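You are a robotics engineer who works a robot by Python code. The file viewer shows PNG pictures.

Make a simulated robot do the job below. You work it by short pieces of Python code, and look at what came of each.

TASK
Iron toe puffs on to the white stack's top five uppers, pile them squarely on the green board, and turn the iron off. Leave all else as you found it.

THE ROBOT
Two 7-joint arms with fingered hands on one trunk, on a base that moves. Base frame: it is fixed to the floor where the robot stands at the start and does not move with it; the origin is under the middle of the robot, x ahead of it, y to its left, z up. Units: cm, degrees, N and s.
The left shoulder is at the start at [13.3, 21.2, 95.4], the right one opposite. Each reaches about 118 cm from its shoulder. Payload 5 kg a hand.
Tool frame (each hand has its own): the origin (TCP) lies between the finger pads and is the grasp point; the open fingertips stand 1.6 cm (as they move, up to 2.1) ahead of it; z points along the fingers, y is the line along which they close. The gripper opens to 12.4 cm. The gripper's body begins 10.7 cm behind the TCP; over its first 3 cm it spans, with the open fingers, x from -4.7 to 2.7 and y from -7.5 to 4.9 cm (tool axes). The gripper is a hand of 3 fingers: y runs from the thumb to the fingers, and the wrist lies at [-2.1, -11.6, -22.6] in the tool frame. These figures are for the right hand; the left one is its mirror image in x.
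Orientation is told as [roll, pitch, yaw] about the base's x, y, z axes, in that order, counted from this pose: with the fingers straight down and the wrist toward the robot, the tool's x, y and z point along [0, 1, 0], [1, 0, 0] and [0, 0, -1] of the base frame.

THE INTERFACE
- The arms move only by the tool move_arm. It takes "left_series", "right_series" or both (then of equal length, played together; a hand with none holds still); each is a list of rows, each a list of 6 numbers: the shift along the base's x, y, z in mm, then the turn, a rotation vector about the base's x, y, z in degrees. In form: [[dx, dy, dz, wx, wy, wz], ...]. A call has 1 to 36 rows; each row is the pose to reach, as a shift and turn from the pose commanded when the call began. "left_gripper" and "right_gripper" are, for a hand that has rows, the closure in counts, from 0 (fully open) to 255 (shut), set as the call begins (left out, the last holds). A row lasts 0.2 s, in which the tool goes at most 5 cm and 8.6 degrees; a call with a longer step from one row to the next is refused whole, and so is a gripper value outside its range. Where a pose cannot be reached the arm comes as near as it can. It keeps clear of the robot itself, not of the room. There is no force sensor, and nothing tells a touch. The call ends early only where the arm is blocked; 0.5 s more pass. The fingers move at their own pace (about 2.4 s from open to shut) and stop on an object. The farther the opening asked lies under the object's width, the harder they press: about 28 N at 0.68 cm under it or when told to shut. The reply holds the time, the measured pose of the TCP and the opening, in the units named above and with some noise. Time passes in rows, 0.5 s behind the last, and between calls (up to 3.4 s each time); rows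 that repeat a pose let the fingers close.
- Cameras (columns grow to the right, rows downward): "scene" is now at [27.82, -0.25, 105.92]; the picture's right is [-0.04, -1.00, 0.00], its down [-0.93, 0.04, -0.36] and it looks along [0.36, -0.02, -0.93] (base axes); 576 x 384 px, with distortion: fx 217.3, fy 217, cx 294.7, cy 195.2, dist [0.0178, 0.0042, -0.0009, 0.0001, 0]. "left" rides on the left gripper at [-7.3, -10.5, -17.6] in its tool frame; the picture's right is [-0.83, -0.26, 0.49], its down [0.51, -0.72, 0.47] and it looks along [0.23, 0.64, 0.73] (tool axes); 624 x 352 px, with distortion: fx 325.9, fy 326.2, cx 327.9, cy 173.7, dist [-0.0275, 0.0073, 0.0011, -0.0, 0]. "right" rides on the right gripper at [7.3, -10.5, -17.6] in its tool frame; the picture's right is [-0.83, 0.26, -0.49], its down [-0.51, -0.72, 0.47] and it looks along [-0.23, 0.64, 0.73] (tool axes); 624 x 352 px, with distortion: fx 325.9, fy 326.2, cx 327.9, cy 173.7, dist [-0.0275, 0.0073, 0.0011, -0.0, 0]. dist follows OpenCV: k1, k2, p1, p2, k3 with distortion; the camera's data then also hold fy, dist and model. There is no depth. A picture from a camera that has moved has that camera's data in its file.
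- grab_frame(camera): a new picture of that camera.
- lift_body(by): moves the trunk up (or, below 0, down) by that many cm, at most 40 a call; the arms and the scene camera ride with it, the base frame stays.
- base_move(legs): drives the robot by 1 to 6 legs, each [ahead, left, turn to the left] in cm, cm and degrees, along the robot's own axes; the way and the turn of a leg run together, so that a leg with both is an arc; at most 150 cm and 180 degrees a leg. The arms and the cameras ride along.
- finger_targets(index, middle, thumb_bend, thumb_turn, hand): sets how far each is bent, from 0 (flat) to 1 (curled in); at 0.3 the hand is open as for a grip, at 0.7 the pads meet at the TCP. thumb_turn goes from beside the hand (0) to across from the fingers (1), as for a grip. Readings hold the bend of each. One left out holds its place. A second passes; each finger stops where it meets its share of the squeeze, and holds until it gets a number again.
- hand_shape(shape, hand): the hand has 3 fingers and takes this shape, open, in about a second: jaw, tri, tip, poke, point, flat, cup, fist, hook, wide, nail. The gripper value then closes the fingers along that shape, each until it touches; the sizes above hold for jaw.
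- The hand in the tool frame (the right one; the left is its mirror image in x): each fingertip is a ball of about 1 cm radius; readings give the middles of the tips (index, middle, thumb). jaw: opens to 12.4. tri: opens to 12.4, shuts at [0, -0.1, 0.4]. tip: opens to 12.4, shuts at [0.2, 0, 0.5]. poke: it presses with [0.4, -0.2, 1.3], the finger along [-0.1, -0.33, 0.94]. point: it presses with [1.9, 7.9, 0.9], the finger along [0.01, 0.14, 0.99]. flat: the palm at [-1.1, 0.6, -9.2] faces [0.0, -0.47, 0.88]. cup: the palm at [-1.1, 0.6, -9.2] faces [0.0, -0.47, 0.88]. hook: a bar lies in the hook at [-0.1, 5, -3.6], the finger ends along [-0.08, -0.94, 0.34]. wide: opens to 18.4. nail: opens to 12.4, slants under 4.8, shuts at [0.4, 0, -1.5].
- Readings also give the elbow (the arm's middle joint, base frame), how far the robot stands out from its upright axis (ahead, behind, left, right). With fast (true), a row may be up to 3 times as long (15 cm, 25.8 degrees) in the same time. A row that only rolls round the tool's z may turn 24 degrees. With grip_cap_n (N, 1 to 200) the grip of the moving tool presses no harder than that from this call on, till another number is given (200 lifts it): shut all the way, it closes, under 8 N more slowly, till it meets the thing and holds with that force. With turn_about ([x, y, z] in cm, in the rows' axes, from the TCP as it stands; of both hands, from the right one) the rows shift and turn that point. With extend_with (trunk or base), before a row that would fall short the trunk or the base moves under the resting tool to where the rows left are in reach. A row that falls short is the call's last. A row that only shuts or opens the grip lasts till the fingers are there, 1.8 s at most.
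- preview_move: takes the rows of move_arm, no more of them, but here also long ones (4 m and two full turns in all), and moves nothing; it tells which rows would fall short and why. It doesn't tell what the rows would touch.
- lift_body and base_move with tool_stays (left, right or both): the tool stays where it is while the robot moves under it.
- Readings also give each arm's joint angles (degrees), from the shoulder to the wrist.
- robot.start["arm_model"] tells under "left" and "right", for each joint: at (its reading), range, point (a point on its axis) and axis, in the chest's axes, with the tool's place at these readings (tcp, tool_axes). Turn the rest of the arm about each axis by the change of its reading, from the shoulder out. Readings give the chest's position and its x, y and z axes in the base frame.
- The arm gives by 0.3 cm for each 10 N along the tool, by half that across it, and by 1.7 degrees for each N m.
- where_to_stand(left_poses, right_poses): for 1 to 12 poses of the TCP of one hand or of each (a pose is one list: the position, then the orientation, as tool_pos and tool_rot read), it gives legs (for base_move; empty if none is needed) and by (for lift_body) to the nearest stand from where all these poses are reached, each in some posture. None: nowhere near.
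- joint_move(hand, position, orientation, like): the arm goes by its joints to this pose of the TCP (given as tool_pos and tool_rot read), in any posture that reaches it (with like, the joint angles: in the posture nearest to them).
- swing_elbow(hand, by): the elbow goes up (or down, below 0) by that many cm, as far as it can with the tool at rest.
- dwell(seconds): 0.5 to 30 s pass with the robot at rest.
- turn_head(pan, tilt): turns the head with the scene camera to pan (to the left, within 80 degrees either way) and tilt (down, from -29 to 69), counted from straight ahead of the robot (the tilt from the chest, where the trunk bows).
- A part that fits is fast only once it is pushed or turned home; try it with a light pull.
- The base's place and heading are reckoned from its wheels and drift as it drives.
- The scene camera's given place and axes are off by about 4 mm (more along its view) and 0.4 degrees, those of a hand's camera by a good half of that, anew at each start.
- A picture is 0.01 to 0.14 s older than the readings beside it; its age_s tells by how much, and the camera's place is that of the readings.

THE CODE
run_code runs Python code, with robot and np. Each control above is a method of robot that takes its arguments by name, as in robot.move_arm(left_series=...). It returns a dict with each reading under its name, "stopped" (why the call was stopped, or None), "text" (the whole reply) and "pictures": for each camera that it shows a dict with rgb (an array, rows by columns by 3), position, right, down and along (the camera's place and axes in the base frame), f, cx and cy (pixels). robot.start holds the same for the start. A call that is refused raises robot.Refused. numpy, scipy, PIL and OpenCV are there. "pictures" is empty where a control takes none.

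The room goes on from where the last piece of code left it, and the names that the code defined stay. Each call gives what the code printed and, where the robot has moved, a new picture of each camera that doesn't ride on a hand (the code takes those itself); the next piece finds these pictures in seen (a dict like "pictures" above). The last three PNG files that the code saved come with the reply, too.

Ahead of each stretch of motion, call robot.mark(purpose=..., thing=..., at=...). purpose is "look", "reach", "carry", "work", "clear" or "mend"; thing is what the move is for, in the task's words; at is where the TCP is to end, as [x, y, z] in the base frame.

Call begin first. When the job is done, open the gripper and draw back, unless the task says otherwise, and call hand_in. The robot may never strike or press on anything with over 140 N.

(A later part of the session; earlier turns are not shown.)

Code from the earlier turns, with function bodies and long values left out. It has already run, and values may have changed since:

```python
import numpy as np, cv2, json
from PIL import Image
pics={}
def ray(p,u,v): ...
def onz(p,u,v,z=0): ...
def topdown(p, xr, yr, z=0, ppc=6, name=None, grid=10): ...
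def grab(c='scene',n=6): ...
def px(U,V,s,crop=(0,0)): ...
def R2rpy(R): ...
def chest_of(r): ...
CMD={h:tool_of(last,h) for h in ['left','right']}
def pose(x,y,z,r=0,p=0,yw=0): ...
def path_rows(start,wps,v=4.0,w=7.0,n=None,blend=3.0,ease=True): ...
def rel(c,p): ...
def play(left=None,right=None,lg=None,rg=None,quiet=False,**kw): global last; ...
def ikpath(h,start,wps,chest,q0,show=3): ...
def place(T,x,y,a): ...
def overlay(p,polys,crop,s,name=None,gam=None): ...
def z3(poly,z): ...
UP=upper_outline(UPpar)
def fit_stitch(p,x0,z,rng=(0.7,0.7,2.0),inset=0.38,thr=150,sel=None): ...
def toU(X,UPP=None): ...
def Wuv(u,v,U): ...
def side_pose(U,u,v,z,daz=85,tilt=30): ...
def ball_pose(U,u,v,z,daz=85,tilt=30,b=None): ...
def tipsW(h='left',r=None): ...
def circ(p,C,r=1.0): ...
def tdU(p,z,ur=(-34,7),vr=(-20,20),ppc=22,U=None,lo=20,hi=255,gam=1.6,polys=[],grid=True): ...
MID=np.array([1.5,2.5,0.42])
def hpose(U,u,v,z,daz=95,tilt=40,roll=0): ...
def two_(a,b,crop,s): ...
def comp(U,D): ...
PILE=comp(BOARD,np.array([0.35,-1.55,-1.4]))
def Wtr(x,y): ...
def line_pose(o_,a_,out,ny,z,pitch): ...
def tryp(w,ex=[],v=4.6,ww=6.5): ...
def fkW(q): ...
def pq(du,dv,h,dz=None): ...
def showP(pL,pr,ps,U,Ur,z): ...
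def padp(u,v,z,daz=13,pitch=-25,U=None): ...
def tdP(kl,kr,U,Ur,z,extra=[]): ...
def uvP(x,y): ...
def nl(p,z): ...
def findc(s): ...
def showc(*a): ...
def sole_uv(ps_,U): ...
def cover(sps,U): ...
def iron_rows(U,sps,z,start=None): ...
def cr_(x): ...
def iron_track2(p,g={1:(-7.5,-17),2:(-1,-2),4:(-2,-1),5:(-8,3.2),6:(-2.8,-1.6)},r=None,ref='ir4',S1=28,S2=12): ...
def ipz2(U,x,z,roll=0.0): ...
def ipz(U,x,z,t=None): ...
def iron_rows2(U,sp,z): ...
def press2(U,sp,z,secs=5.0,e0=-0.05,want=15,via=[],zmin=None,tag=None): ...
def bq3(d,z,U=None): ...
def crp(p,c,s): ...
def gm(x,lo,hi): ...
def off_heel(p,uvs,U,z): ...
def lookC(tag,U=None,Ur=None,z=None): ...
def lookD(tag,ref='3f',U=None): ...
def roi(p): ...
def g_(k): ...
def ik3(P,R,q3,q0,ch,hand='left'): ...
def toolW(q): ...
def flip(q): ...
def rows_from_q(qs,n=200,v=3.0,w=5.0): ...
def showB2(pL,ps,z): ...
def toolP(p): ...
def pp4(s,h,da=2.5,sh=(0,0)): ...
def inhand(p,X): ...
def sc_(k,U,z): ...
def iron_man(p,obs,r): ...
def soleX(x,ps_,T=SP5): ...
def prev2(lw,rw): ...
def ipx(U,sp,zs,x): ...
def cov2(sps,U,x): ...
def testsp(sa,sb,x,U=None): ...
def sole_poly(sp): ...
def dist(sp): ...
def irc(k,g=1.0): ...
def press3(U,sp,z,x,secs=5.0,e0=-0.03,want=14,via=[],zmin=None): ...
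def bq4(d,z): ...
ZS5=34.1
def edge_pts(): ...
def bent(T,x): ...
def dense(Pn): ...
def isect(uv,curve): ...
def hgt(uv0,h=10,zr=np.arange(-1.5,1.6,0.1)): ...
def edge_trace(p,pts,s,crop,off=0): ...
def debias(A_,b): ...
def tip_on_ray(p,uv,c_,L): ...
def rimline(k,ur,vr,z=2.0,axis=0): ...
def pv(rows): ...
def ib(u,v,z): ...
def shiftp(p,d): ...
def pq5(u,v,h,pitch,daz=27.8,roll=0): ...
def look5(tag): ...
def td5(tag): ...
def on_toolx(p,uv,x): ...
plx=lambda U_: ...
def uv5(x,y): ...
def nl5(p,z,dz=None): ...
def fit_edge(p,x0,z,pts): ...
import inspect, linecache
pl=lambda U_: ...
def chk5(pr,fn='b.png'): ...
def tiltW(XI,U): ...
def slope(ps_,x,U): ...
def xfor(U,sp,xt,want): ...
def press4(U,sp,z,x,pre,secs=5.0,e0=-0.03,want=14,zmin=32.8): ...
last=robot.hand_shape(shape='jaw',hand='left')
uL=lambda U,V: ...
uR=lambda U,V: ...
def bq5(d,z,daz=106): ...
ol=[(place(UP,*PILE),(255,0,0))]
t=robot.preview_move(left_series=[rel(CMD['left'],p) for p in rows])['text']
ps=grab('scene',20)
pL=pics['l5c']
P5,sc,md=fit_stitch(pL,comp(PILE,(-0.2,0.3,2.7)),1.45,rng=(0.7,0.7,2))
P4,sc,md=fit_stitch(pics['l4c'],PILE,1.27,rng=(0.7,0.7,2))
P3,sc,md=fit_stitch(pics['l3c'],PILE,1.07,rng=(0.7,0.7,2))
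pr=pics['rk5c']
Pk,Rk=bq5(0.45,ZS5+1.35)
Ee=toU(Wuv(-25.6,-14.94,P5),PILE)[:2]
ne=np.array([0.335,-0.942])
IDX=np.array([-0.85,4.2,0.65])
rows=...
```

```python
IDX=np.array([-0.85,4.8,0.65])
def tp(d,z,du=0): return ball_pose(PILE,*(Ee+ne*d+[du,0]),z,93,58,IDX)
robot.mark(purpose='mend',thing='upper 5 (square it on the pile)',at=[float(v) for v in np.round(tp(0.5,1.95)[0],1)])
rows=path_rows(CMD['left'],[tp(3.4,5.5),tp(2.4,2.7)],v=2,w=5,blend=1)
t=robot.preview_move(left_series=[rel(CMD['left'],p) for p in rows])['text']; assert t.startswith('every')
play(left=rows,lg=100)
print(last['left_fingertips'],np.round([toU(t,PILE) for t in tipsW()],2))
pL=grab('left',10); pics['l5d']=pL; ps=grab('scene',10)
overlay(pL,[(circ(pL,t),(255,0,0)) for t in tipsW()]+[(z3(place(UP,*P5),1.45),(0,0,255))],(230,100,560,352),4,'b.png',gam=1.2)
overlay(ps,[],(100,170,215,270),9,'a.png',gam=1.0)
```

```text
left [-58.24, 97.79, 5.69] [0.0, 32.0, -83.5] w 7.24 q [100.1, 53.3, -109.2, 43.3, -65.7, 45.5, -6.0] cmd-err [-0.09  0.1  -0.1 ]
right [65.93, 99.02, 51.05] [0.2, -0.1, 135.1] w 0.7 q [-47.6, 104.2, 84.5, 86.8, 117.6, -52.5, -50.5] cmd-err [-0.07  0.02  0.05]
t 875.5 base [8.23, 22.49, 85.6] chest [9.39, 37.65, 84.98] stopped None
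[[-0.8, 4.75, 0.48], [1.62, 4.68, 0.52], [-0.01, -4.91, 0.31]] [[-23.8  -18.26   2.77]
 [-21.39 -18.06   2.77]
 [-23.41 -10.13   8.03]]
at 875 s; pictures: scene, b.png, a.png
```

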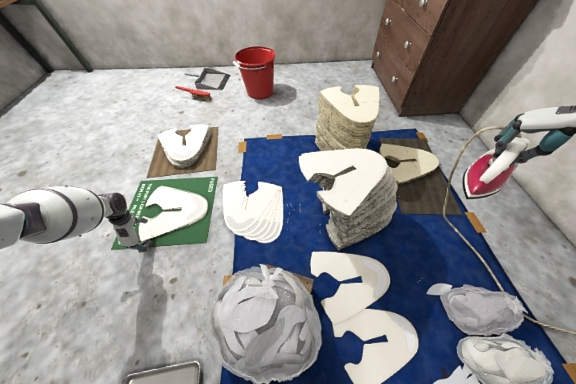

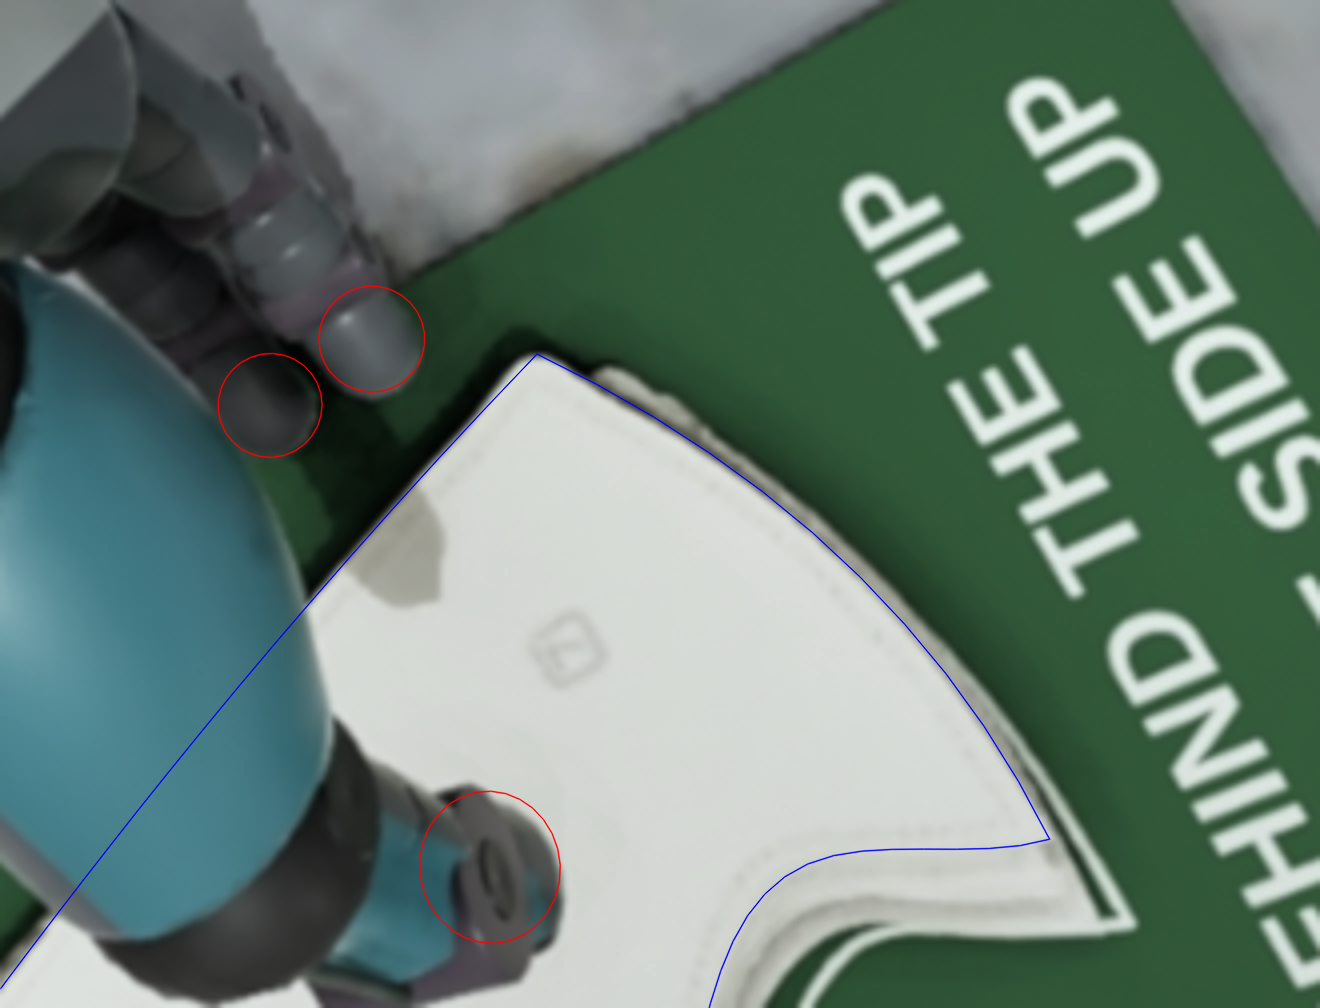

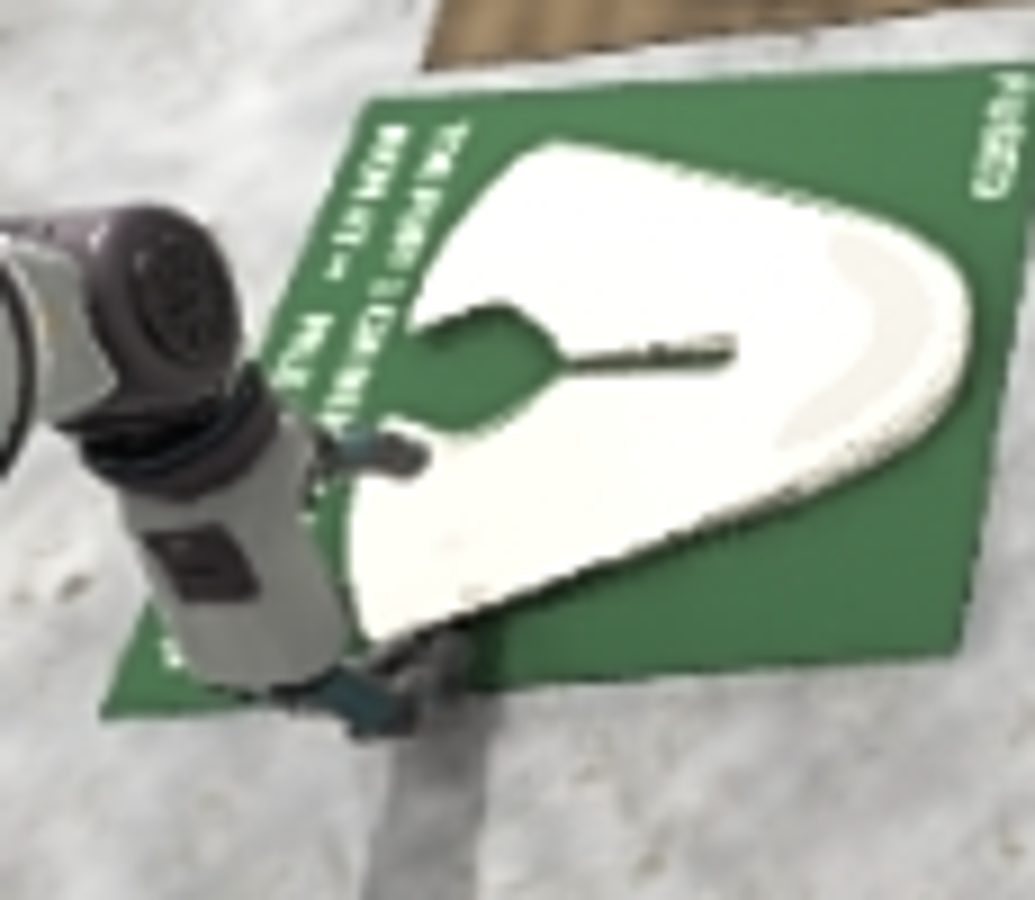

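```python
rows=path_rows(CMD['left'],[tp(1.9,1.8)],v=0.7)[:-1]; rows+=path_rows(rows[-1],[tp(1.5,1.8),tp(0.55,1.8)],v=0.4,blend=0.2)
play(left=rows)
print(np.round([toU(t,PILE) for t in tipsW()],2))
pL=grab('left',10); pics['l5e']=pL; ps=grab('scene',10)
overlay(pL,[(circ(pL,t),(255,0,0)) for t in tipsW()]+[(z3(place(UP,*P5),1.45),(0,0,255))],(230,60,600,352),3.6,'b.png',gam=1.2)
overlay(ps,[],(100,170,215,270),9,'a.png',gam=1.0)
P5b,sc,md=fit_stitch(pL,comp(P5,(0,-0.4,-2)),1.45,rng=(0.8,0.8,2.5)); print(P5b[2]-PILE[2],sc,md,np.round([toU(Wuv(*q,P5b),PILE)[:2]-q for q in [(0,0),(-27.33,-15.41),(-27.33,15.41),(-18,0)]],2).tolist())
```

```text
left [-59.03, 99.56, 4.78] [-0.1, 32.1, -83.6] w 7.24 q [97.9, 48.7, -106.3, 33.4, -62.6, 48.3, -11.8] cmd-err [-0.15  0.18 -0.11]
right [65.93, 99.02, 51.05] [0.2, -0.1, 135.1] w 0.73 q [-47.6, 104.2, 84.5, 86.8, 117.6, -52.5, -50.5] cmd-err [-0.07  0.02  0.05]
t 877.5 base [8.23, 22.49, 85.6] chest [9.38, 37.65, 84.98] stopped None
[[-24.62 -16.41   1.85]
 [-22.07 -16.24   1.85]
 [-24.08  -8.32   7.13]]
2.899999999999999 -535.9590598268976 -43.42622050109392 [[-0.04, 0.69], [0.77, -0.67], [-0.79, -0.71], [-0.02, -0.22]]
at 877 s; pictures: scene, b.png, a.png
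```

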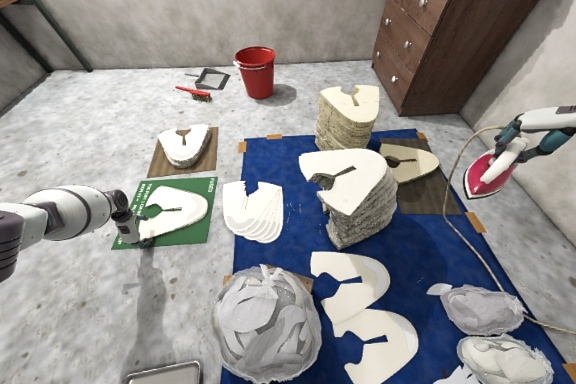

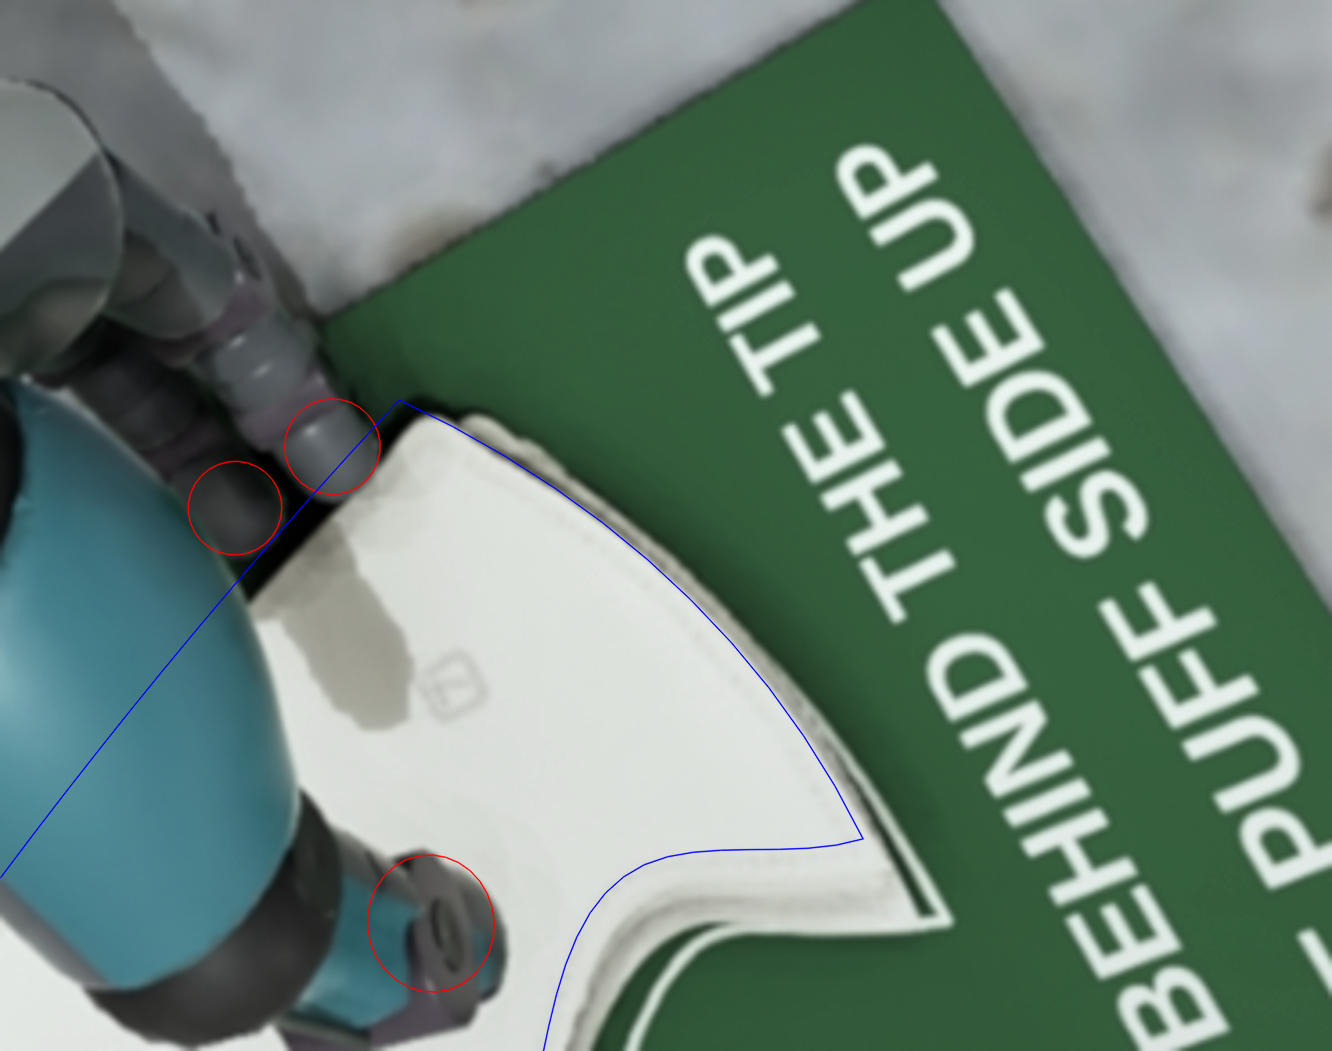

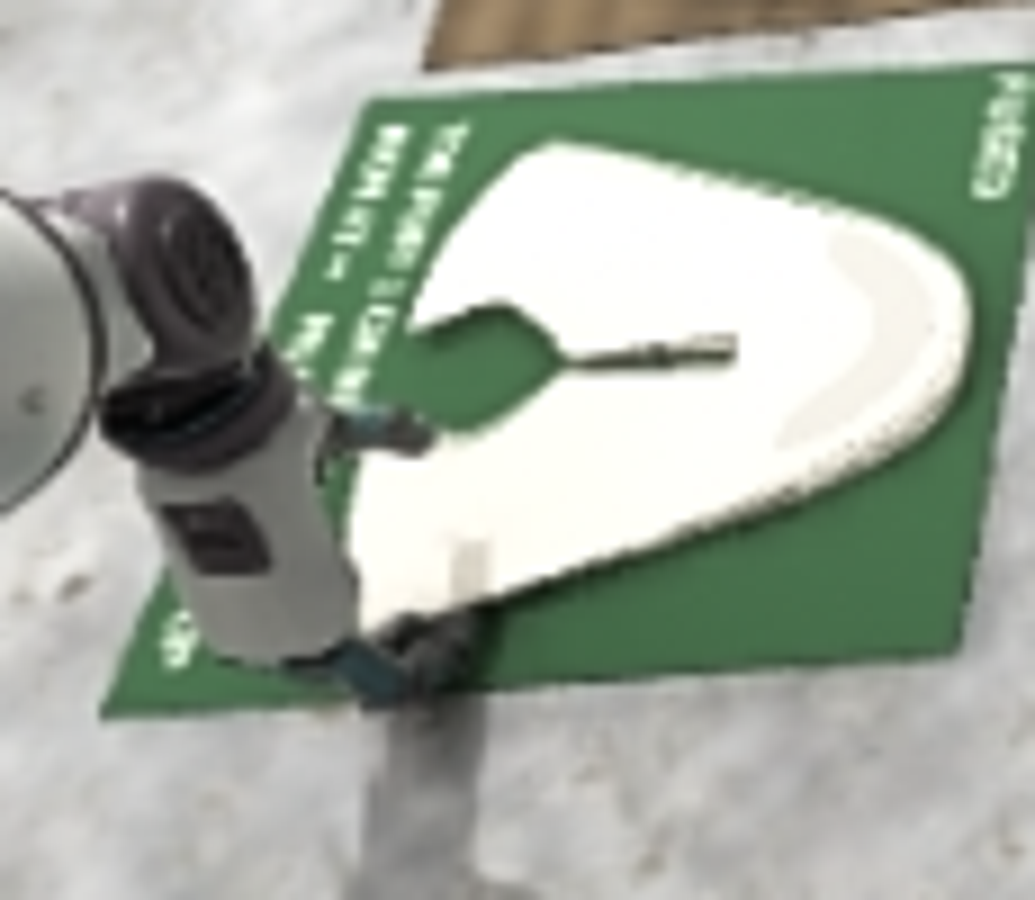

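```python
play(left=[tp(0.35,1.8)]*2,quiet=True)
UPW=hpose(PILE,-17,-9,17,100,38,0)
robot.mark(purpose='clear',thing='upper 5',at=[float(v) for v in np.round(UPW[0],1)])
rows=path_rows(CMD['left'],[tp(1.6,2.3)],v=0.7)[:-1]; rows+=path_rows(rows[-1],[tp(2.4,6.5),UPW],v=2.5,w=5,blend=1.5)
t=robot.preview_move(left_series=[rel(CMD['left'],p) for p in rows])['text']; assert t.startswith('every'),t
play(left=rows)
pL=grab('left',14); pics['l5f']=pL; ps=grab('scene',20); pics['sl5f']=ps
ol4=[(place(UP,*P4),(255,0,0))]
Image.fromarray(np.hstack([tdU(pics[k],z,ur=(-33,2),vr=(-17.5,17.5),ppc=27,U=PILE,polys=ol4,lo=60,hi=230,gam=1.3) for k,z in (('l4c',1.27),('l5f',1.45))])).save('a.png')
overlay(pL,[],(250,60,624,352),3.6,'b.png',gam=1.5)
Image.fromarray(two_('sl4c','sl5f',(120,170,215,250),9)).save('c.png')
```

```text
left [-52.43, 103.68, 16.78] [0.0, 52.0, -76.3] w 7.26 q [115.9, 64.5, -119.2, 73.8, -100.0, 28.0, 40.1] cmd-err [-0.02  0.05 -0.22]
right [65.92, 99.03, 51.05] [0.2, -0.1, 135.2] w 0.73 q [-47.6, 104.2, 84.5, 86.8, 117.6, -52.4, -50.5] cmd-err [-0.08  0.03  0.05]
t 880.8 base [8.23, 22.49, 85.6] chest [9.37, 37.66, 85.0] stopped None
at 881 s; pictures: scene, a.png, b.png, c.png
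```

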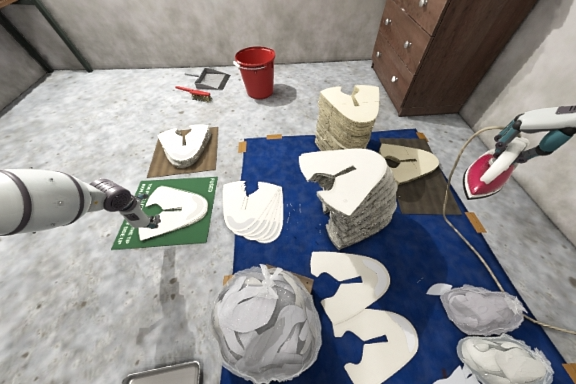

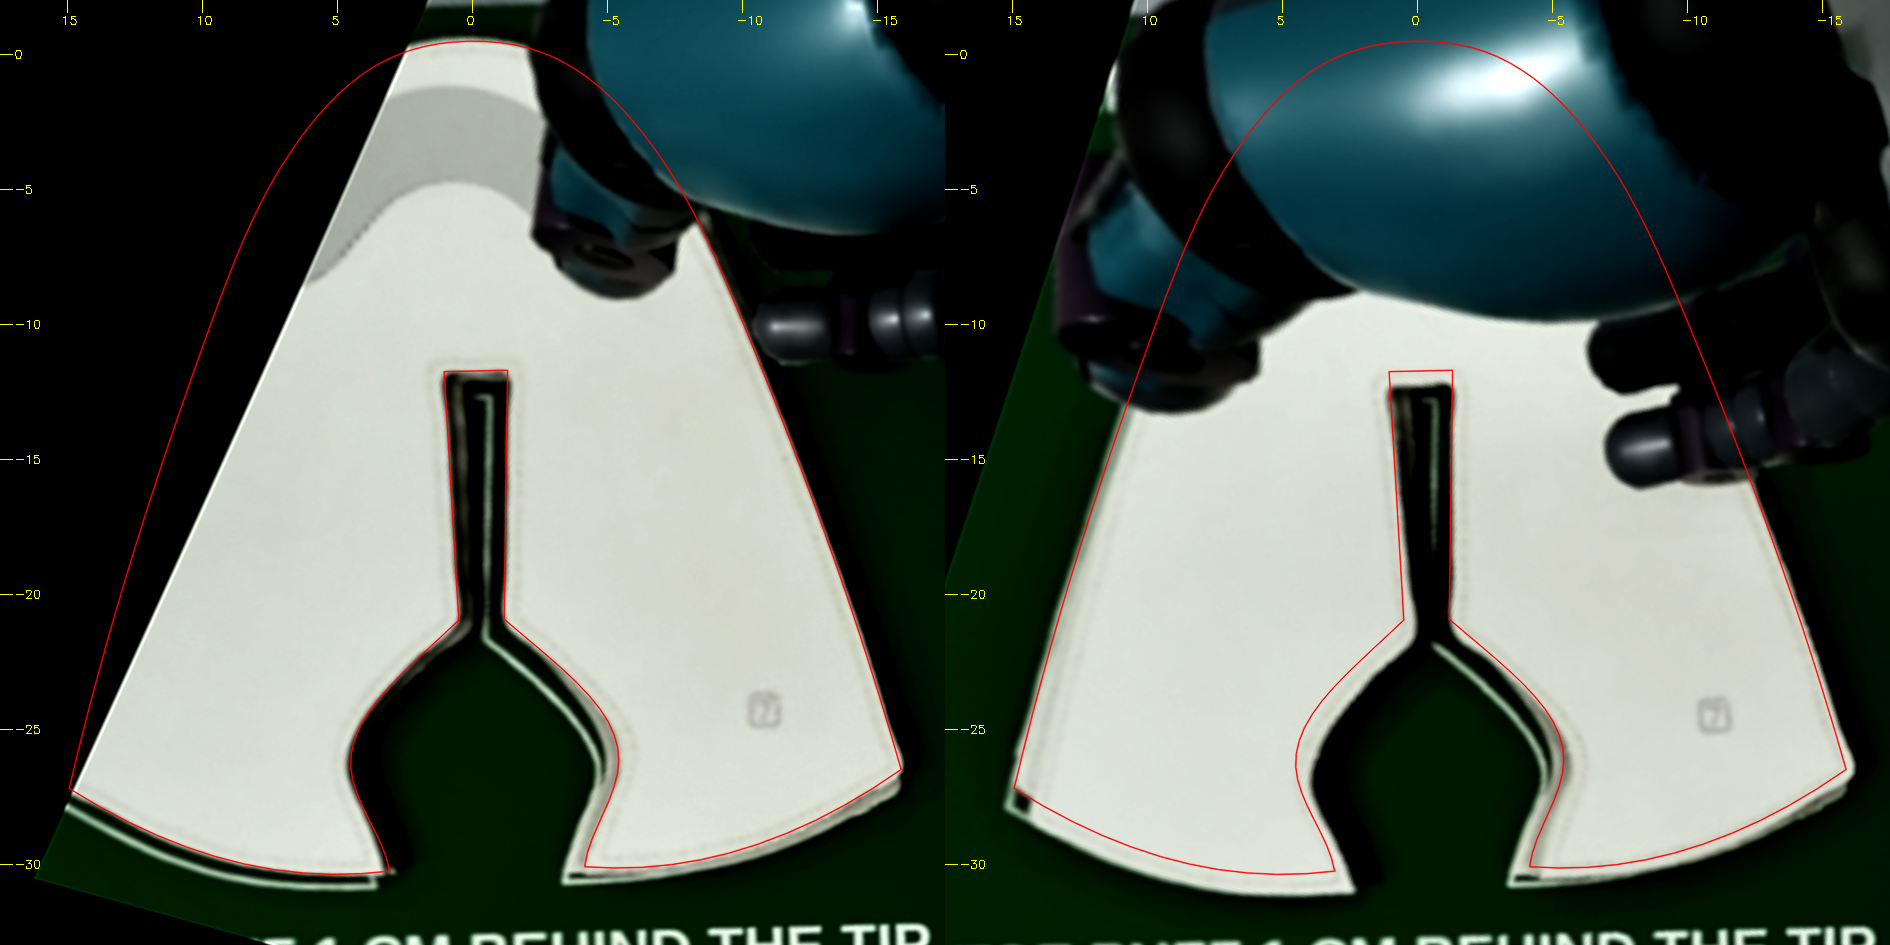

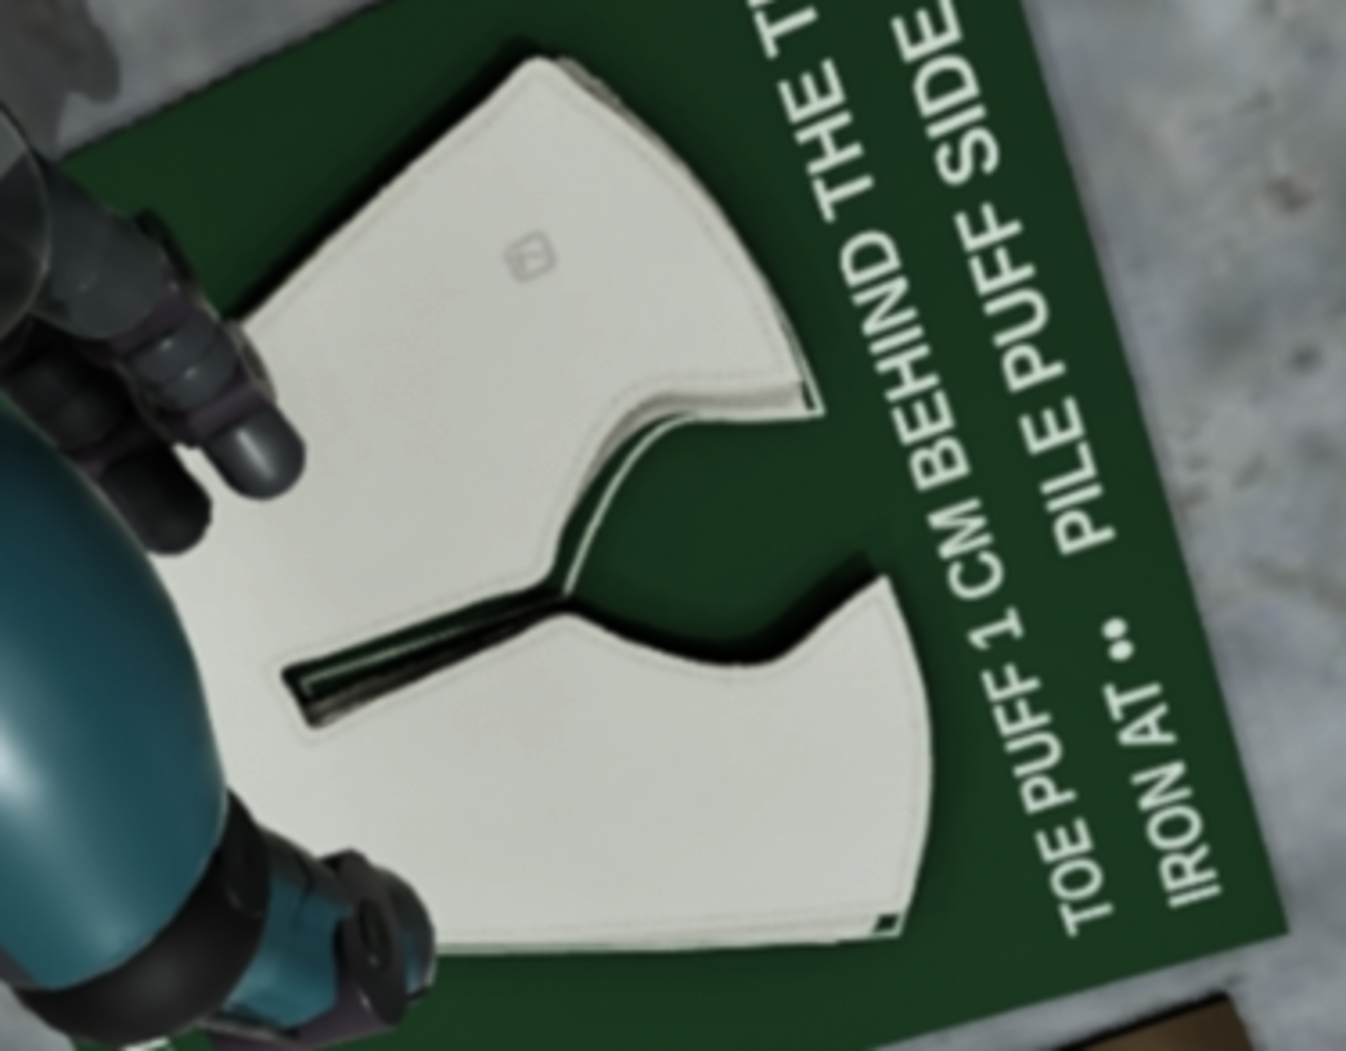

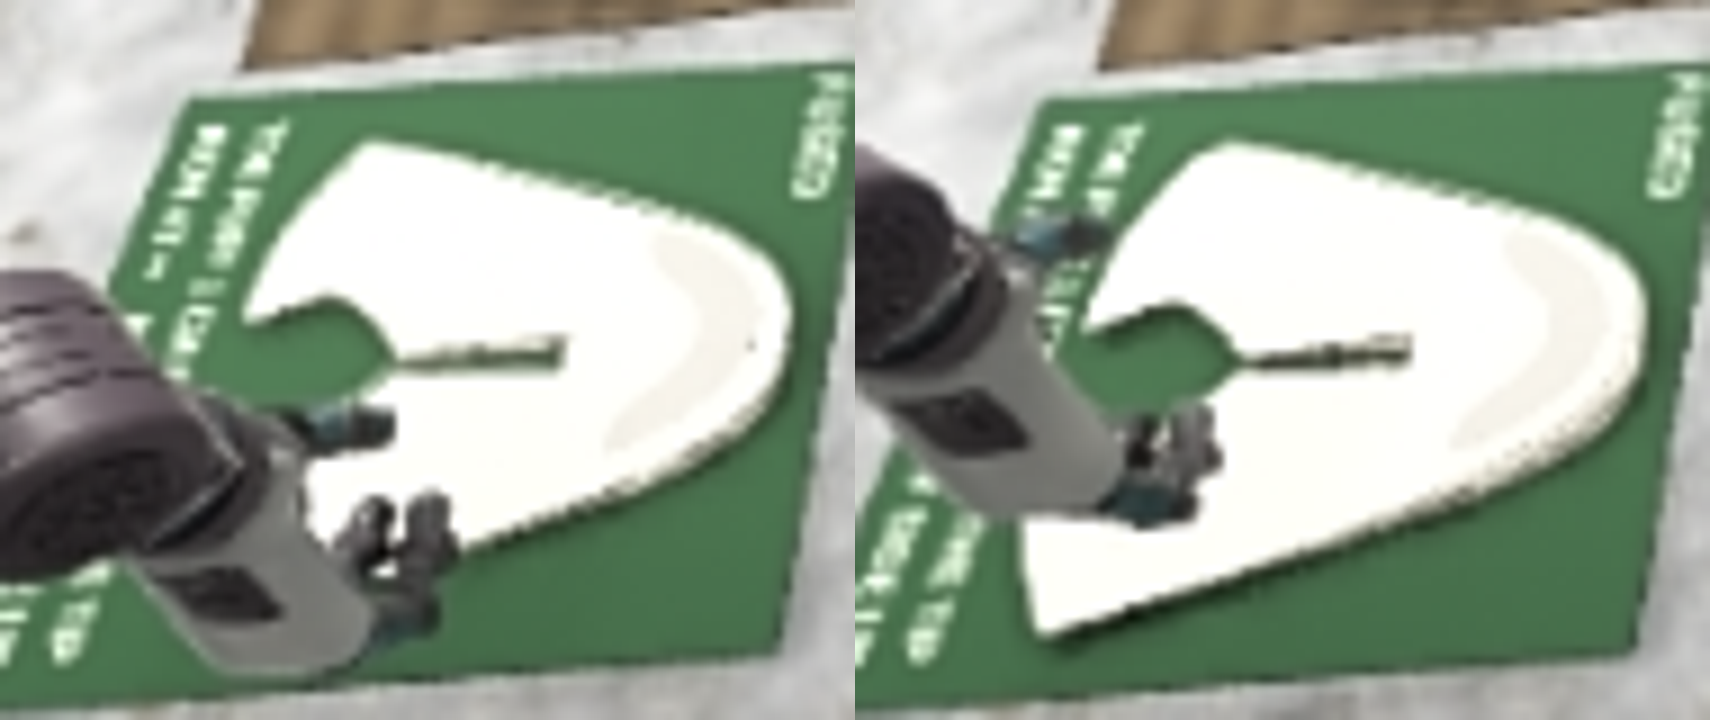

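```python
Image.fromarray(np.vstack([np.hstack([pics[k]['rgb'] for k in kk]) for kk in (('r9','r10','r13'),('r15','r17','r18'),('r19','ir1','ir2'))])).save('a.png')
Image.fromarray(np.hstack([np.array(topdown(pics[k],(50,66),(-13,3),9.2,38,None,grid=1)) for k in ('r9','r13','r19')])).save('b.png')
Image.fromarray(np.hstack([np.array(topdown(pics[k],(38,72),(-18,8),2.3,26,None,grid=5)) for k in ('r9','r19')])).save('c.png')
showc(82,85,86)
```

```text
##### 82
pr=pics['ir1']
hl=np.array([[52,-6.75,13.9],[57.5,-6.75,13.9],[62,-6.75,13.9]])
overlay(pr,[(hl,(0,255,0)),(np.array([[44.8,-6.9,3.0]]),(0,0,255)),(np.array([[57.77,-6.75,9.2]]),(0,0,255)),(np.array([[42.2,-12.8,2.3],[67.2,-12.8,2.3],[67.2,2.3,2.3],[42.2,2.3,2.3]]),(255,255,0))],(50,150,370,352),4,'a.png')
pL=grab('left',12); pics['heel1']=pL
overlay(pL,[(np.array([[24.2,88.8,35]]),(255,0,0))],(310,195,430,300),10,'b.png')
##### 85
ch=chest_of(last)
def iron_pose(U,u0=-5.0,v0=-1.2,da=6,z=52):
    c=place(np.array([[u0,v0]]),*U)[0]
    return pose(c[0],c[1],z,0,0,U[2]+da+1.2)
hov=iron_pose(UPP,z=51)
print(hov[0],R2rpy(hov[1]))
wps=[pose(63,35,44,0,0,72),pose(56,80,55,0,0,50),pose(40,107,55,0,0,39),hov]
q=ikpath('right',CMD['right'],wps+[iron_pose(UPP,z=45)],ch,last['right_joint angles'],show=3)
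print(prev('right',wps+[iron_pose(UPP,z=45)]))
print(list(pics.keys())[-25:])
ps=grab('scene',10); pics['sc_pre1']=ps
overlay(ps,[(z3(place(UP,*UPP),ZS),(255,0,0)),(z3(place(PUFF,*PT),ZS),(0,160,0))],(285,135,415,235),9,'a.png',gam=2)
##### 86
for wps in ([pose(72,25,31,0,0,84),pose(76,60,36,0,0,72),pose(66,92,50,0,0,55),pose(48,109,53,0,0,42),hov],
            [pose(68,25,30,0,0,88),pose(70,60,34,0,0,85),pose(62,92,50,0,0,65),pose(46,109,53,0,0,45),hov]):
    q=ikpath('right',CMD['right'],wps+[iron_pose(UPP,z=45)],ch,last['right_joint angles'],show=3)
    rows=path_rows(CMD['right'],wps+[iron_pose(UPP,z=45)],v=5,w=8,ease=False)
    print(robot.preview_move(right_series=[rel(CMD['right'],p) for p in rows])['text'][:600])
at 881 s; pictures: a.png, b.png, c.png
```

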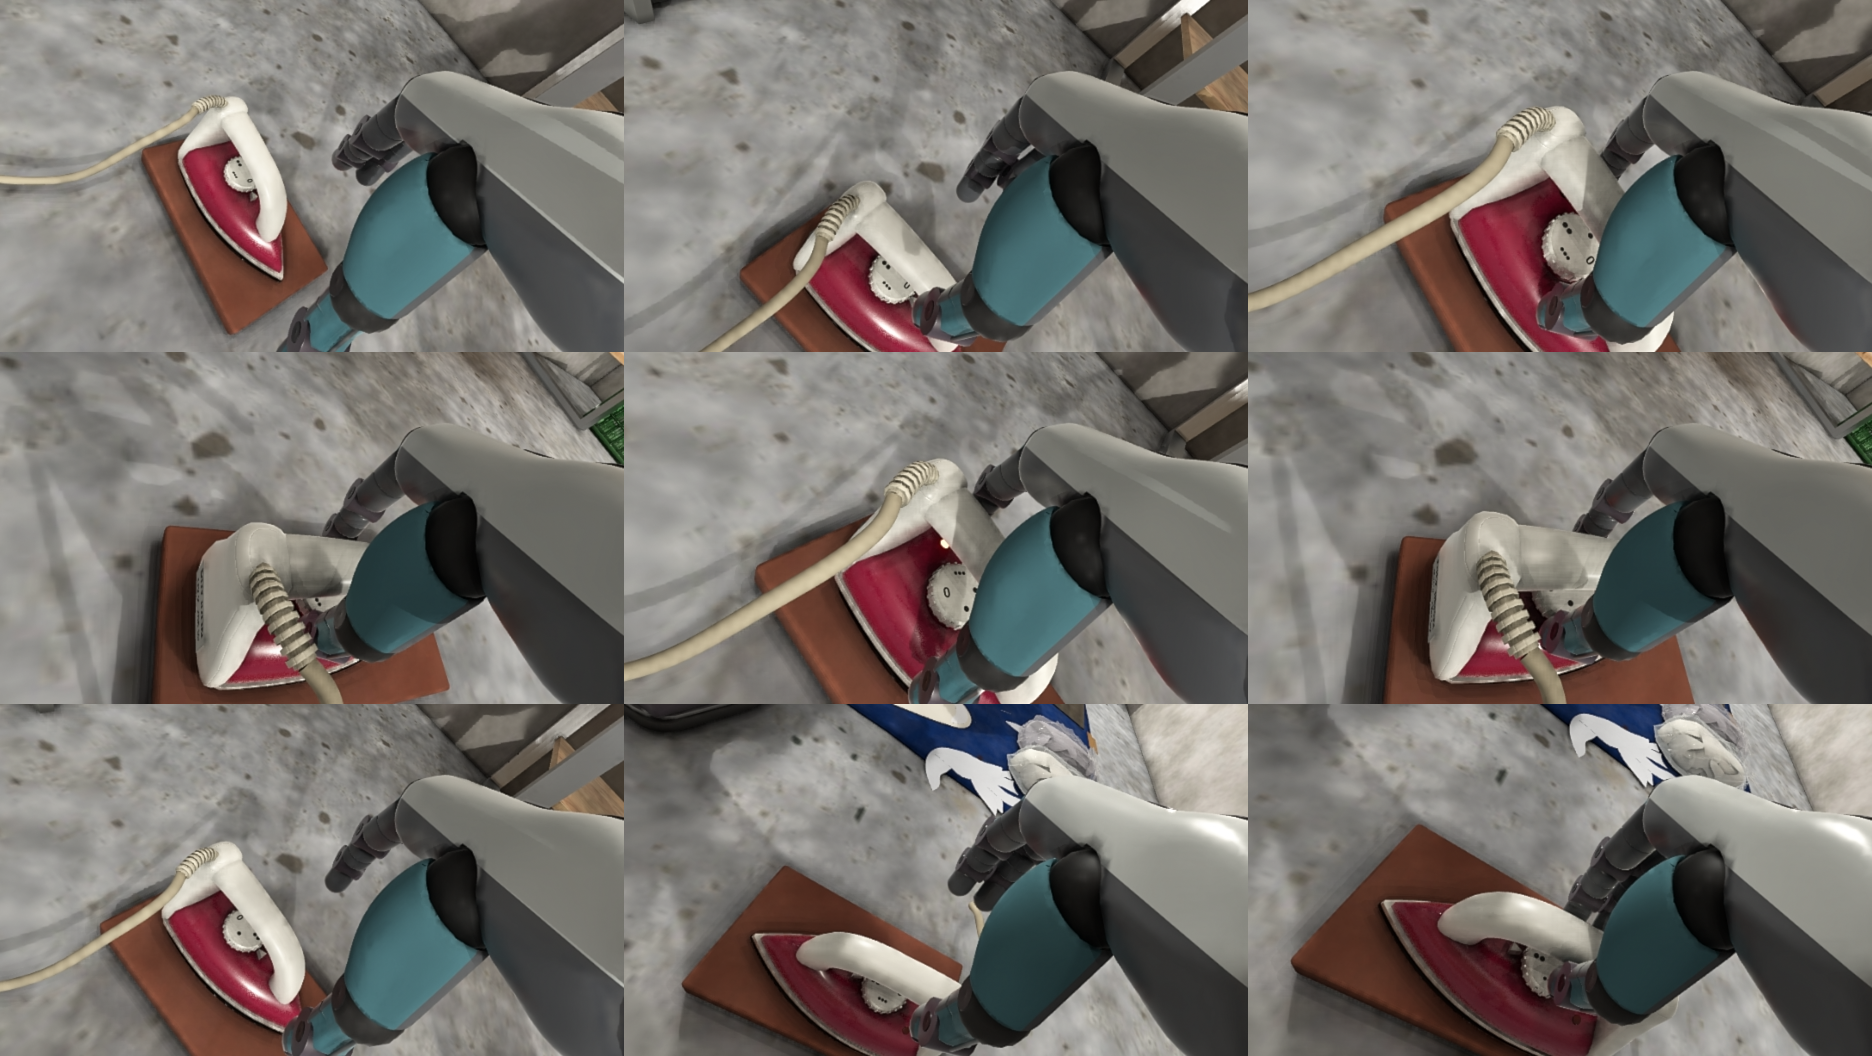

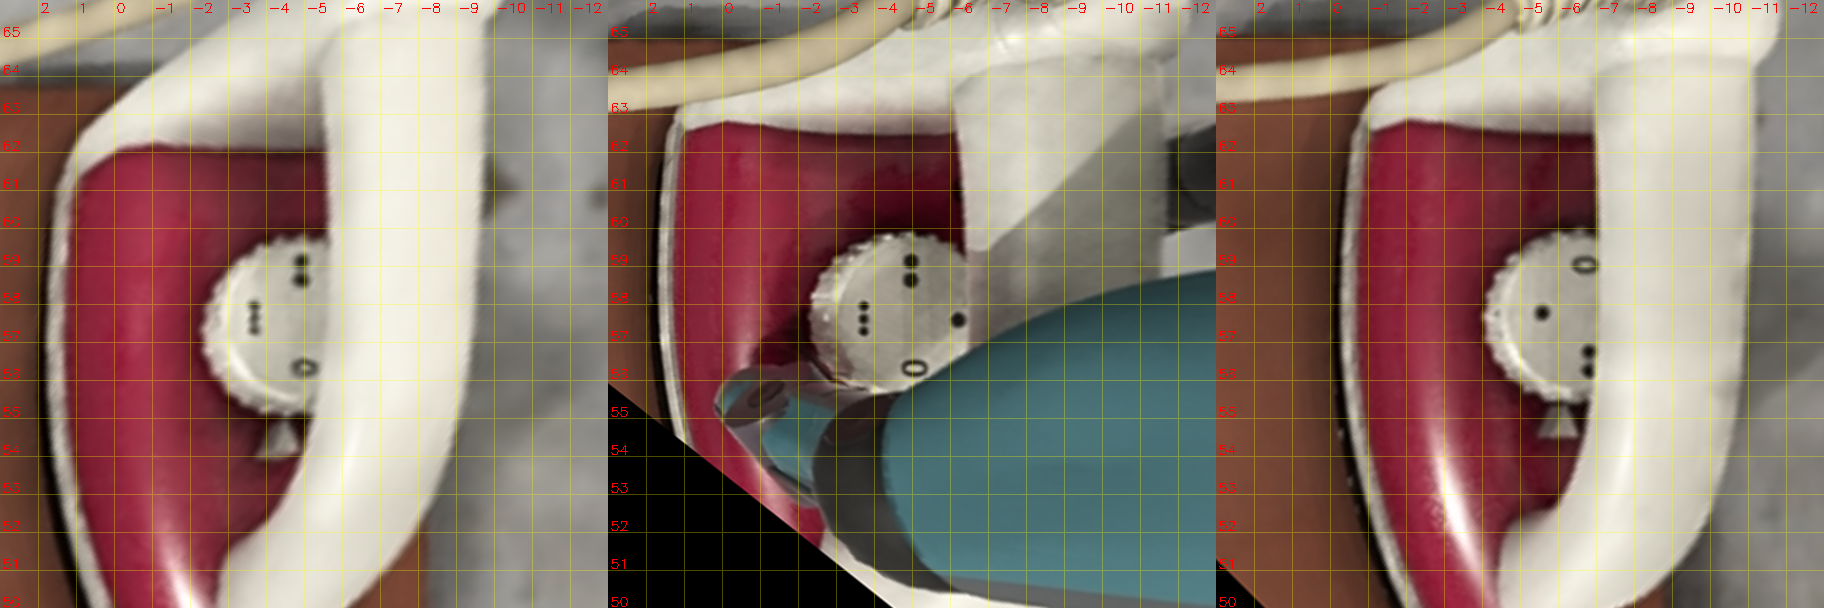

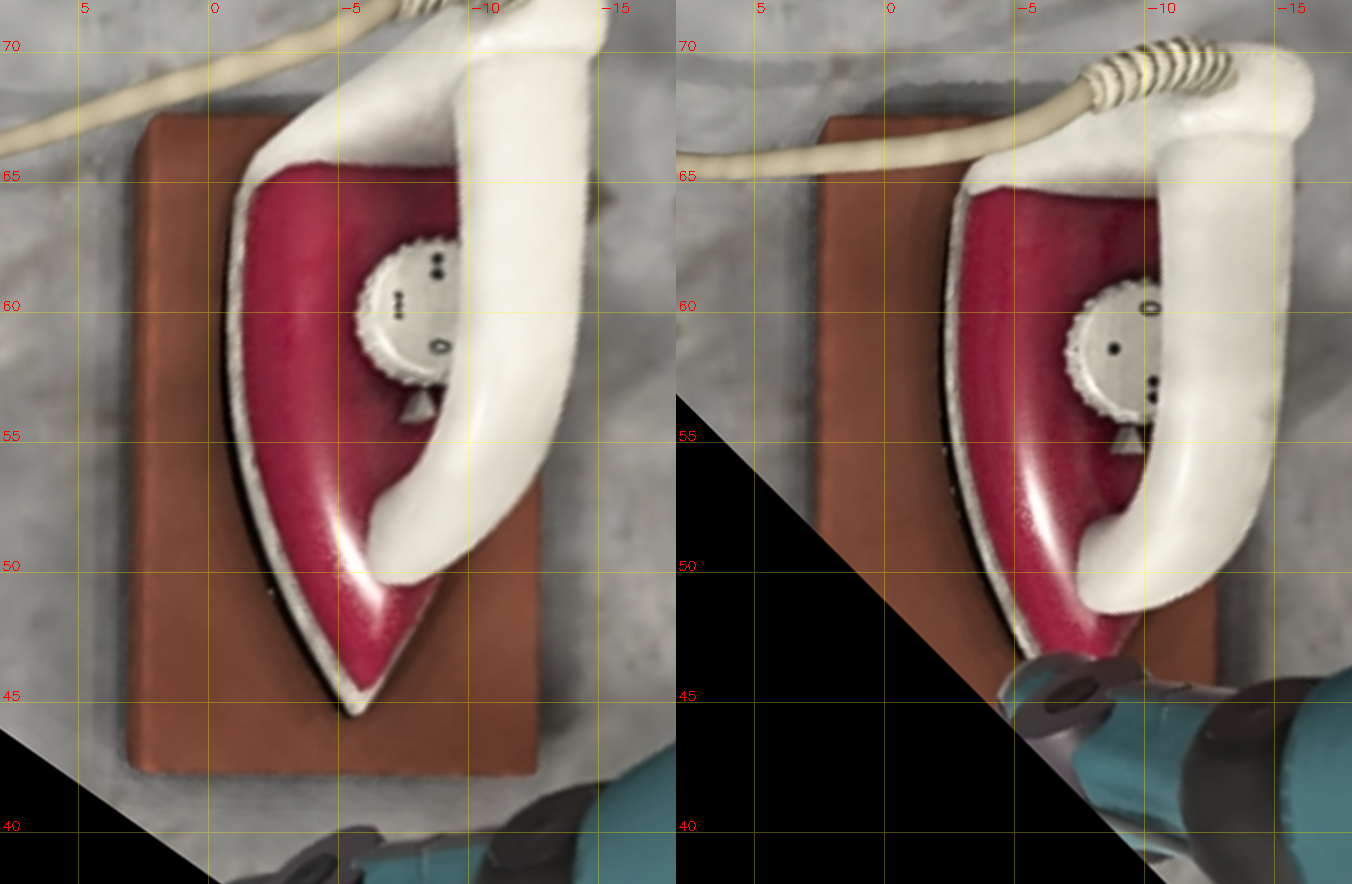

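```python
pics['rw6']=grab('right',4); Image.fromarray(irc('rw6')).save('a.png')
xr,_=iron_man(pics['rg5'],{1:(119,60),5:(713,459),6:(533,205)},last)
TU=np.array([57.2,-5.0,79.7]); TS=(0,0,10)
xs=xfor(TU,TS,xr,np.array([1.0,-1.0])); print(np.round(xs,2))
dn=ipx(TU,TS,2.2,xs); print(dn[0],R2rpy(dn[1]))
wr=[pose(70,62,38,0,0,105),pose(68,25,30,-3,0,92),ipx(TU,(1.5,-2.5,10),14,xs),ipx(TU,TS,5.5,xs)]
rr=path_rows(CMD['right'],wr,v=4.0,w=6,blend=6)
LREST=hpose(PILE,-8,-30,36,90,42,0)
ll=path_rows(CMD['left'],[LREST],v=3,w=5)
N=len(rr); print(N,len(ll))
t=robot.preview_move(left_series=[rel(CMD['left'],p) for p in (ll+[ll[-1]]*N)[:N]],right_series=[rel(CMD['right'],p) for p in rr])['text']; print(t[:300])
r2=path_rows(CMD['right'],wr,v=8,w=12,blend=6,ease=False)+[dn]+[pose(57.6,-5.0,9.4,0,0,y) for y in (85,75,65,75,85,95,105,115,125)]
print(len(r2),robot.preview_move(right_series=[rel(CMD['right'],p) for p in r2])['text'][:500])
q=ikpath('right',CMD['right'],wr+[dn,pose(57.6,-5,9.4,0,0,65),pose(57.6,-5,9.4,0,0,125)],chest_of(last),last['right_joint angles'],show=3)
ps=grab('scene',6); overlay(ps,[],(400,90,576,384),3.5,'b.png',gam=1.0)
```

```text
fit [-0.14  0.22 -2.41  0.43  5.98 -0.8 ] [ 0.1  0.2 -0.4 -0.2  0.1  0.1]
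[-0.21  0.26 -2.41  0.61  6.31 -0.8 ]
[57.28 -5.3  10.09] [-7.12 -1.3  88.95]
31 12
every row is in reach
left fingertips at the last pose, as now bent (base frame): [[-42.8, 80.5, 32.1], [-40.4, 80.7, 32.1], [-42.4, 86.9, 39.3]]
right fingertips at the last pose, as now bent (base frame): [[56.6, -4.6, 13.1], [58.9, -5.4, 13.8], [57.4, -6.3, 13.2]]
25 every row is in reach
right fingertips at the last pose, as now bent (base frame): [[56.6, -4.8, 9.2], [59.0, -4.0, 9.6], [58.3, -5.8, 9.2]]
0 [67. 94. 49.] [  0.   0. 131.] [-49.  98.  83.  94. 115. -48. -46.] err 0.0 0.0 dq 7 el [78. 44. 82.]
3 [68. 80. 44.] [  0.   0. 120.] [-53.  82.  79. 110. 106. -36. -36.] err 0.0 0.0 dq 5 el [78. 30. 83.]
6 [70. 66. 40.] [  0.   0. 109.] [-58.  68.  71. 119.  99. -23. -31.] err 0.0 0.0 dq 4 el [75. 19. 86.]
9 [69. 52. 36.] [ -1.   0. 101.] [-57.  53.  58. 124. 101. -15. -42.] err 0.0 0.0 dq 6 el [69.  9. 88.]
12 [69. 37. 33.] [-2.  0. 96.] [-47.  33.  48. 122. 109. -23. -66.] err 0.0 0.0 dq 8 el [56. -4. 84.]
15 [67. 23. 29.] [-3. -0. 92.] [-41.  14.  47. 115. 116. -34. -87.] err 0.0 0.0 dq 7 el [41. -9. 80.]
18 [64.  9. 26.] [-5. -1. 90.] [ -37.    1.   49.  103.  122.  -47. -108.] err 0.0 0.0 dq 7 el [ 30. -10.  76.]
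21 [60. -4. 21.] [-7. -1. 89.] [ -31.   -5.   51.   85.  127.  -58. -126.] err 0.0 0.0 dq 6 el [26. -9. 72.]
24 [57. -5. 10.] [-6. -1. 84.] [ -21.   -3.   49.   71.  127.  -57. -131.] err 0.0 0.0 dq 3 el [27. -6. 64.]
27 [58. -5.  9.] [-0. -0. 69.] [ -22.   -3.   48.   72.  129.  -51. -118.] err 0.0 0.0 dq 1 el [27. -6. 64.]
30 [58. -5.  9.] [ 0.  0. 93.] [ -22.    3.   45.   68.  124.  -62. -131.] err 0.0 0.0 dq 5 el [32. -7. 64.]
33 [58. -5.  9.] [  0.   0. 117.] [ -23.    8.   42.   67.  118.  -69. -144.] err 0.0 0.0 dq 4 el [36. -7. 65.]
34 [58. -5.  9.] [  0.   0. 125.] [ -23.   10.   40.   68.  115.  -70. -148.] err 0.0 0.0 dq 4 el [38. -7. 65.]
at 881 s; pictures: scene, a.png, b.png
```

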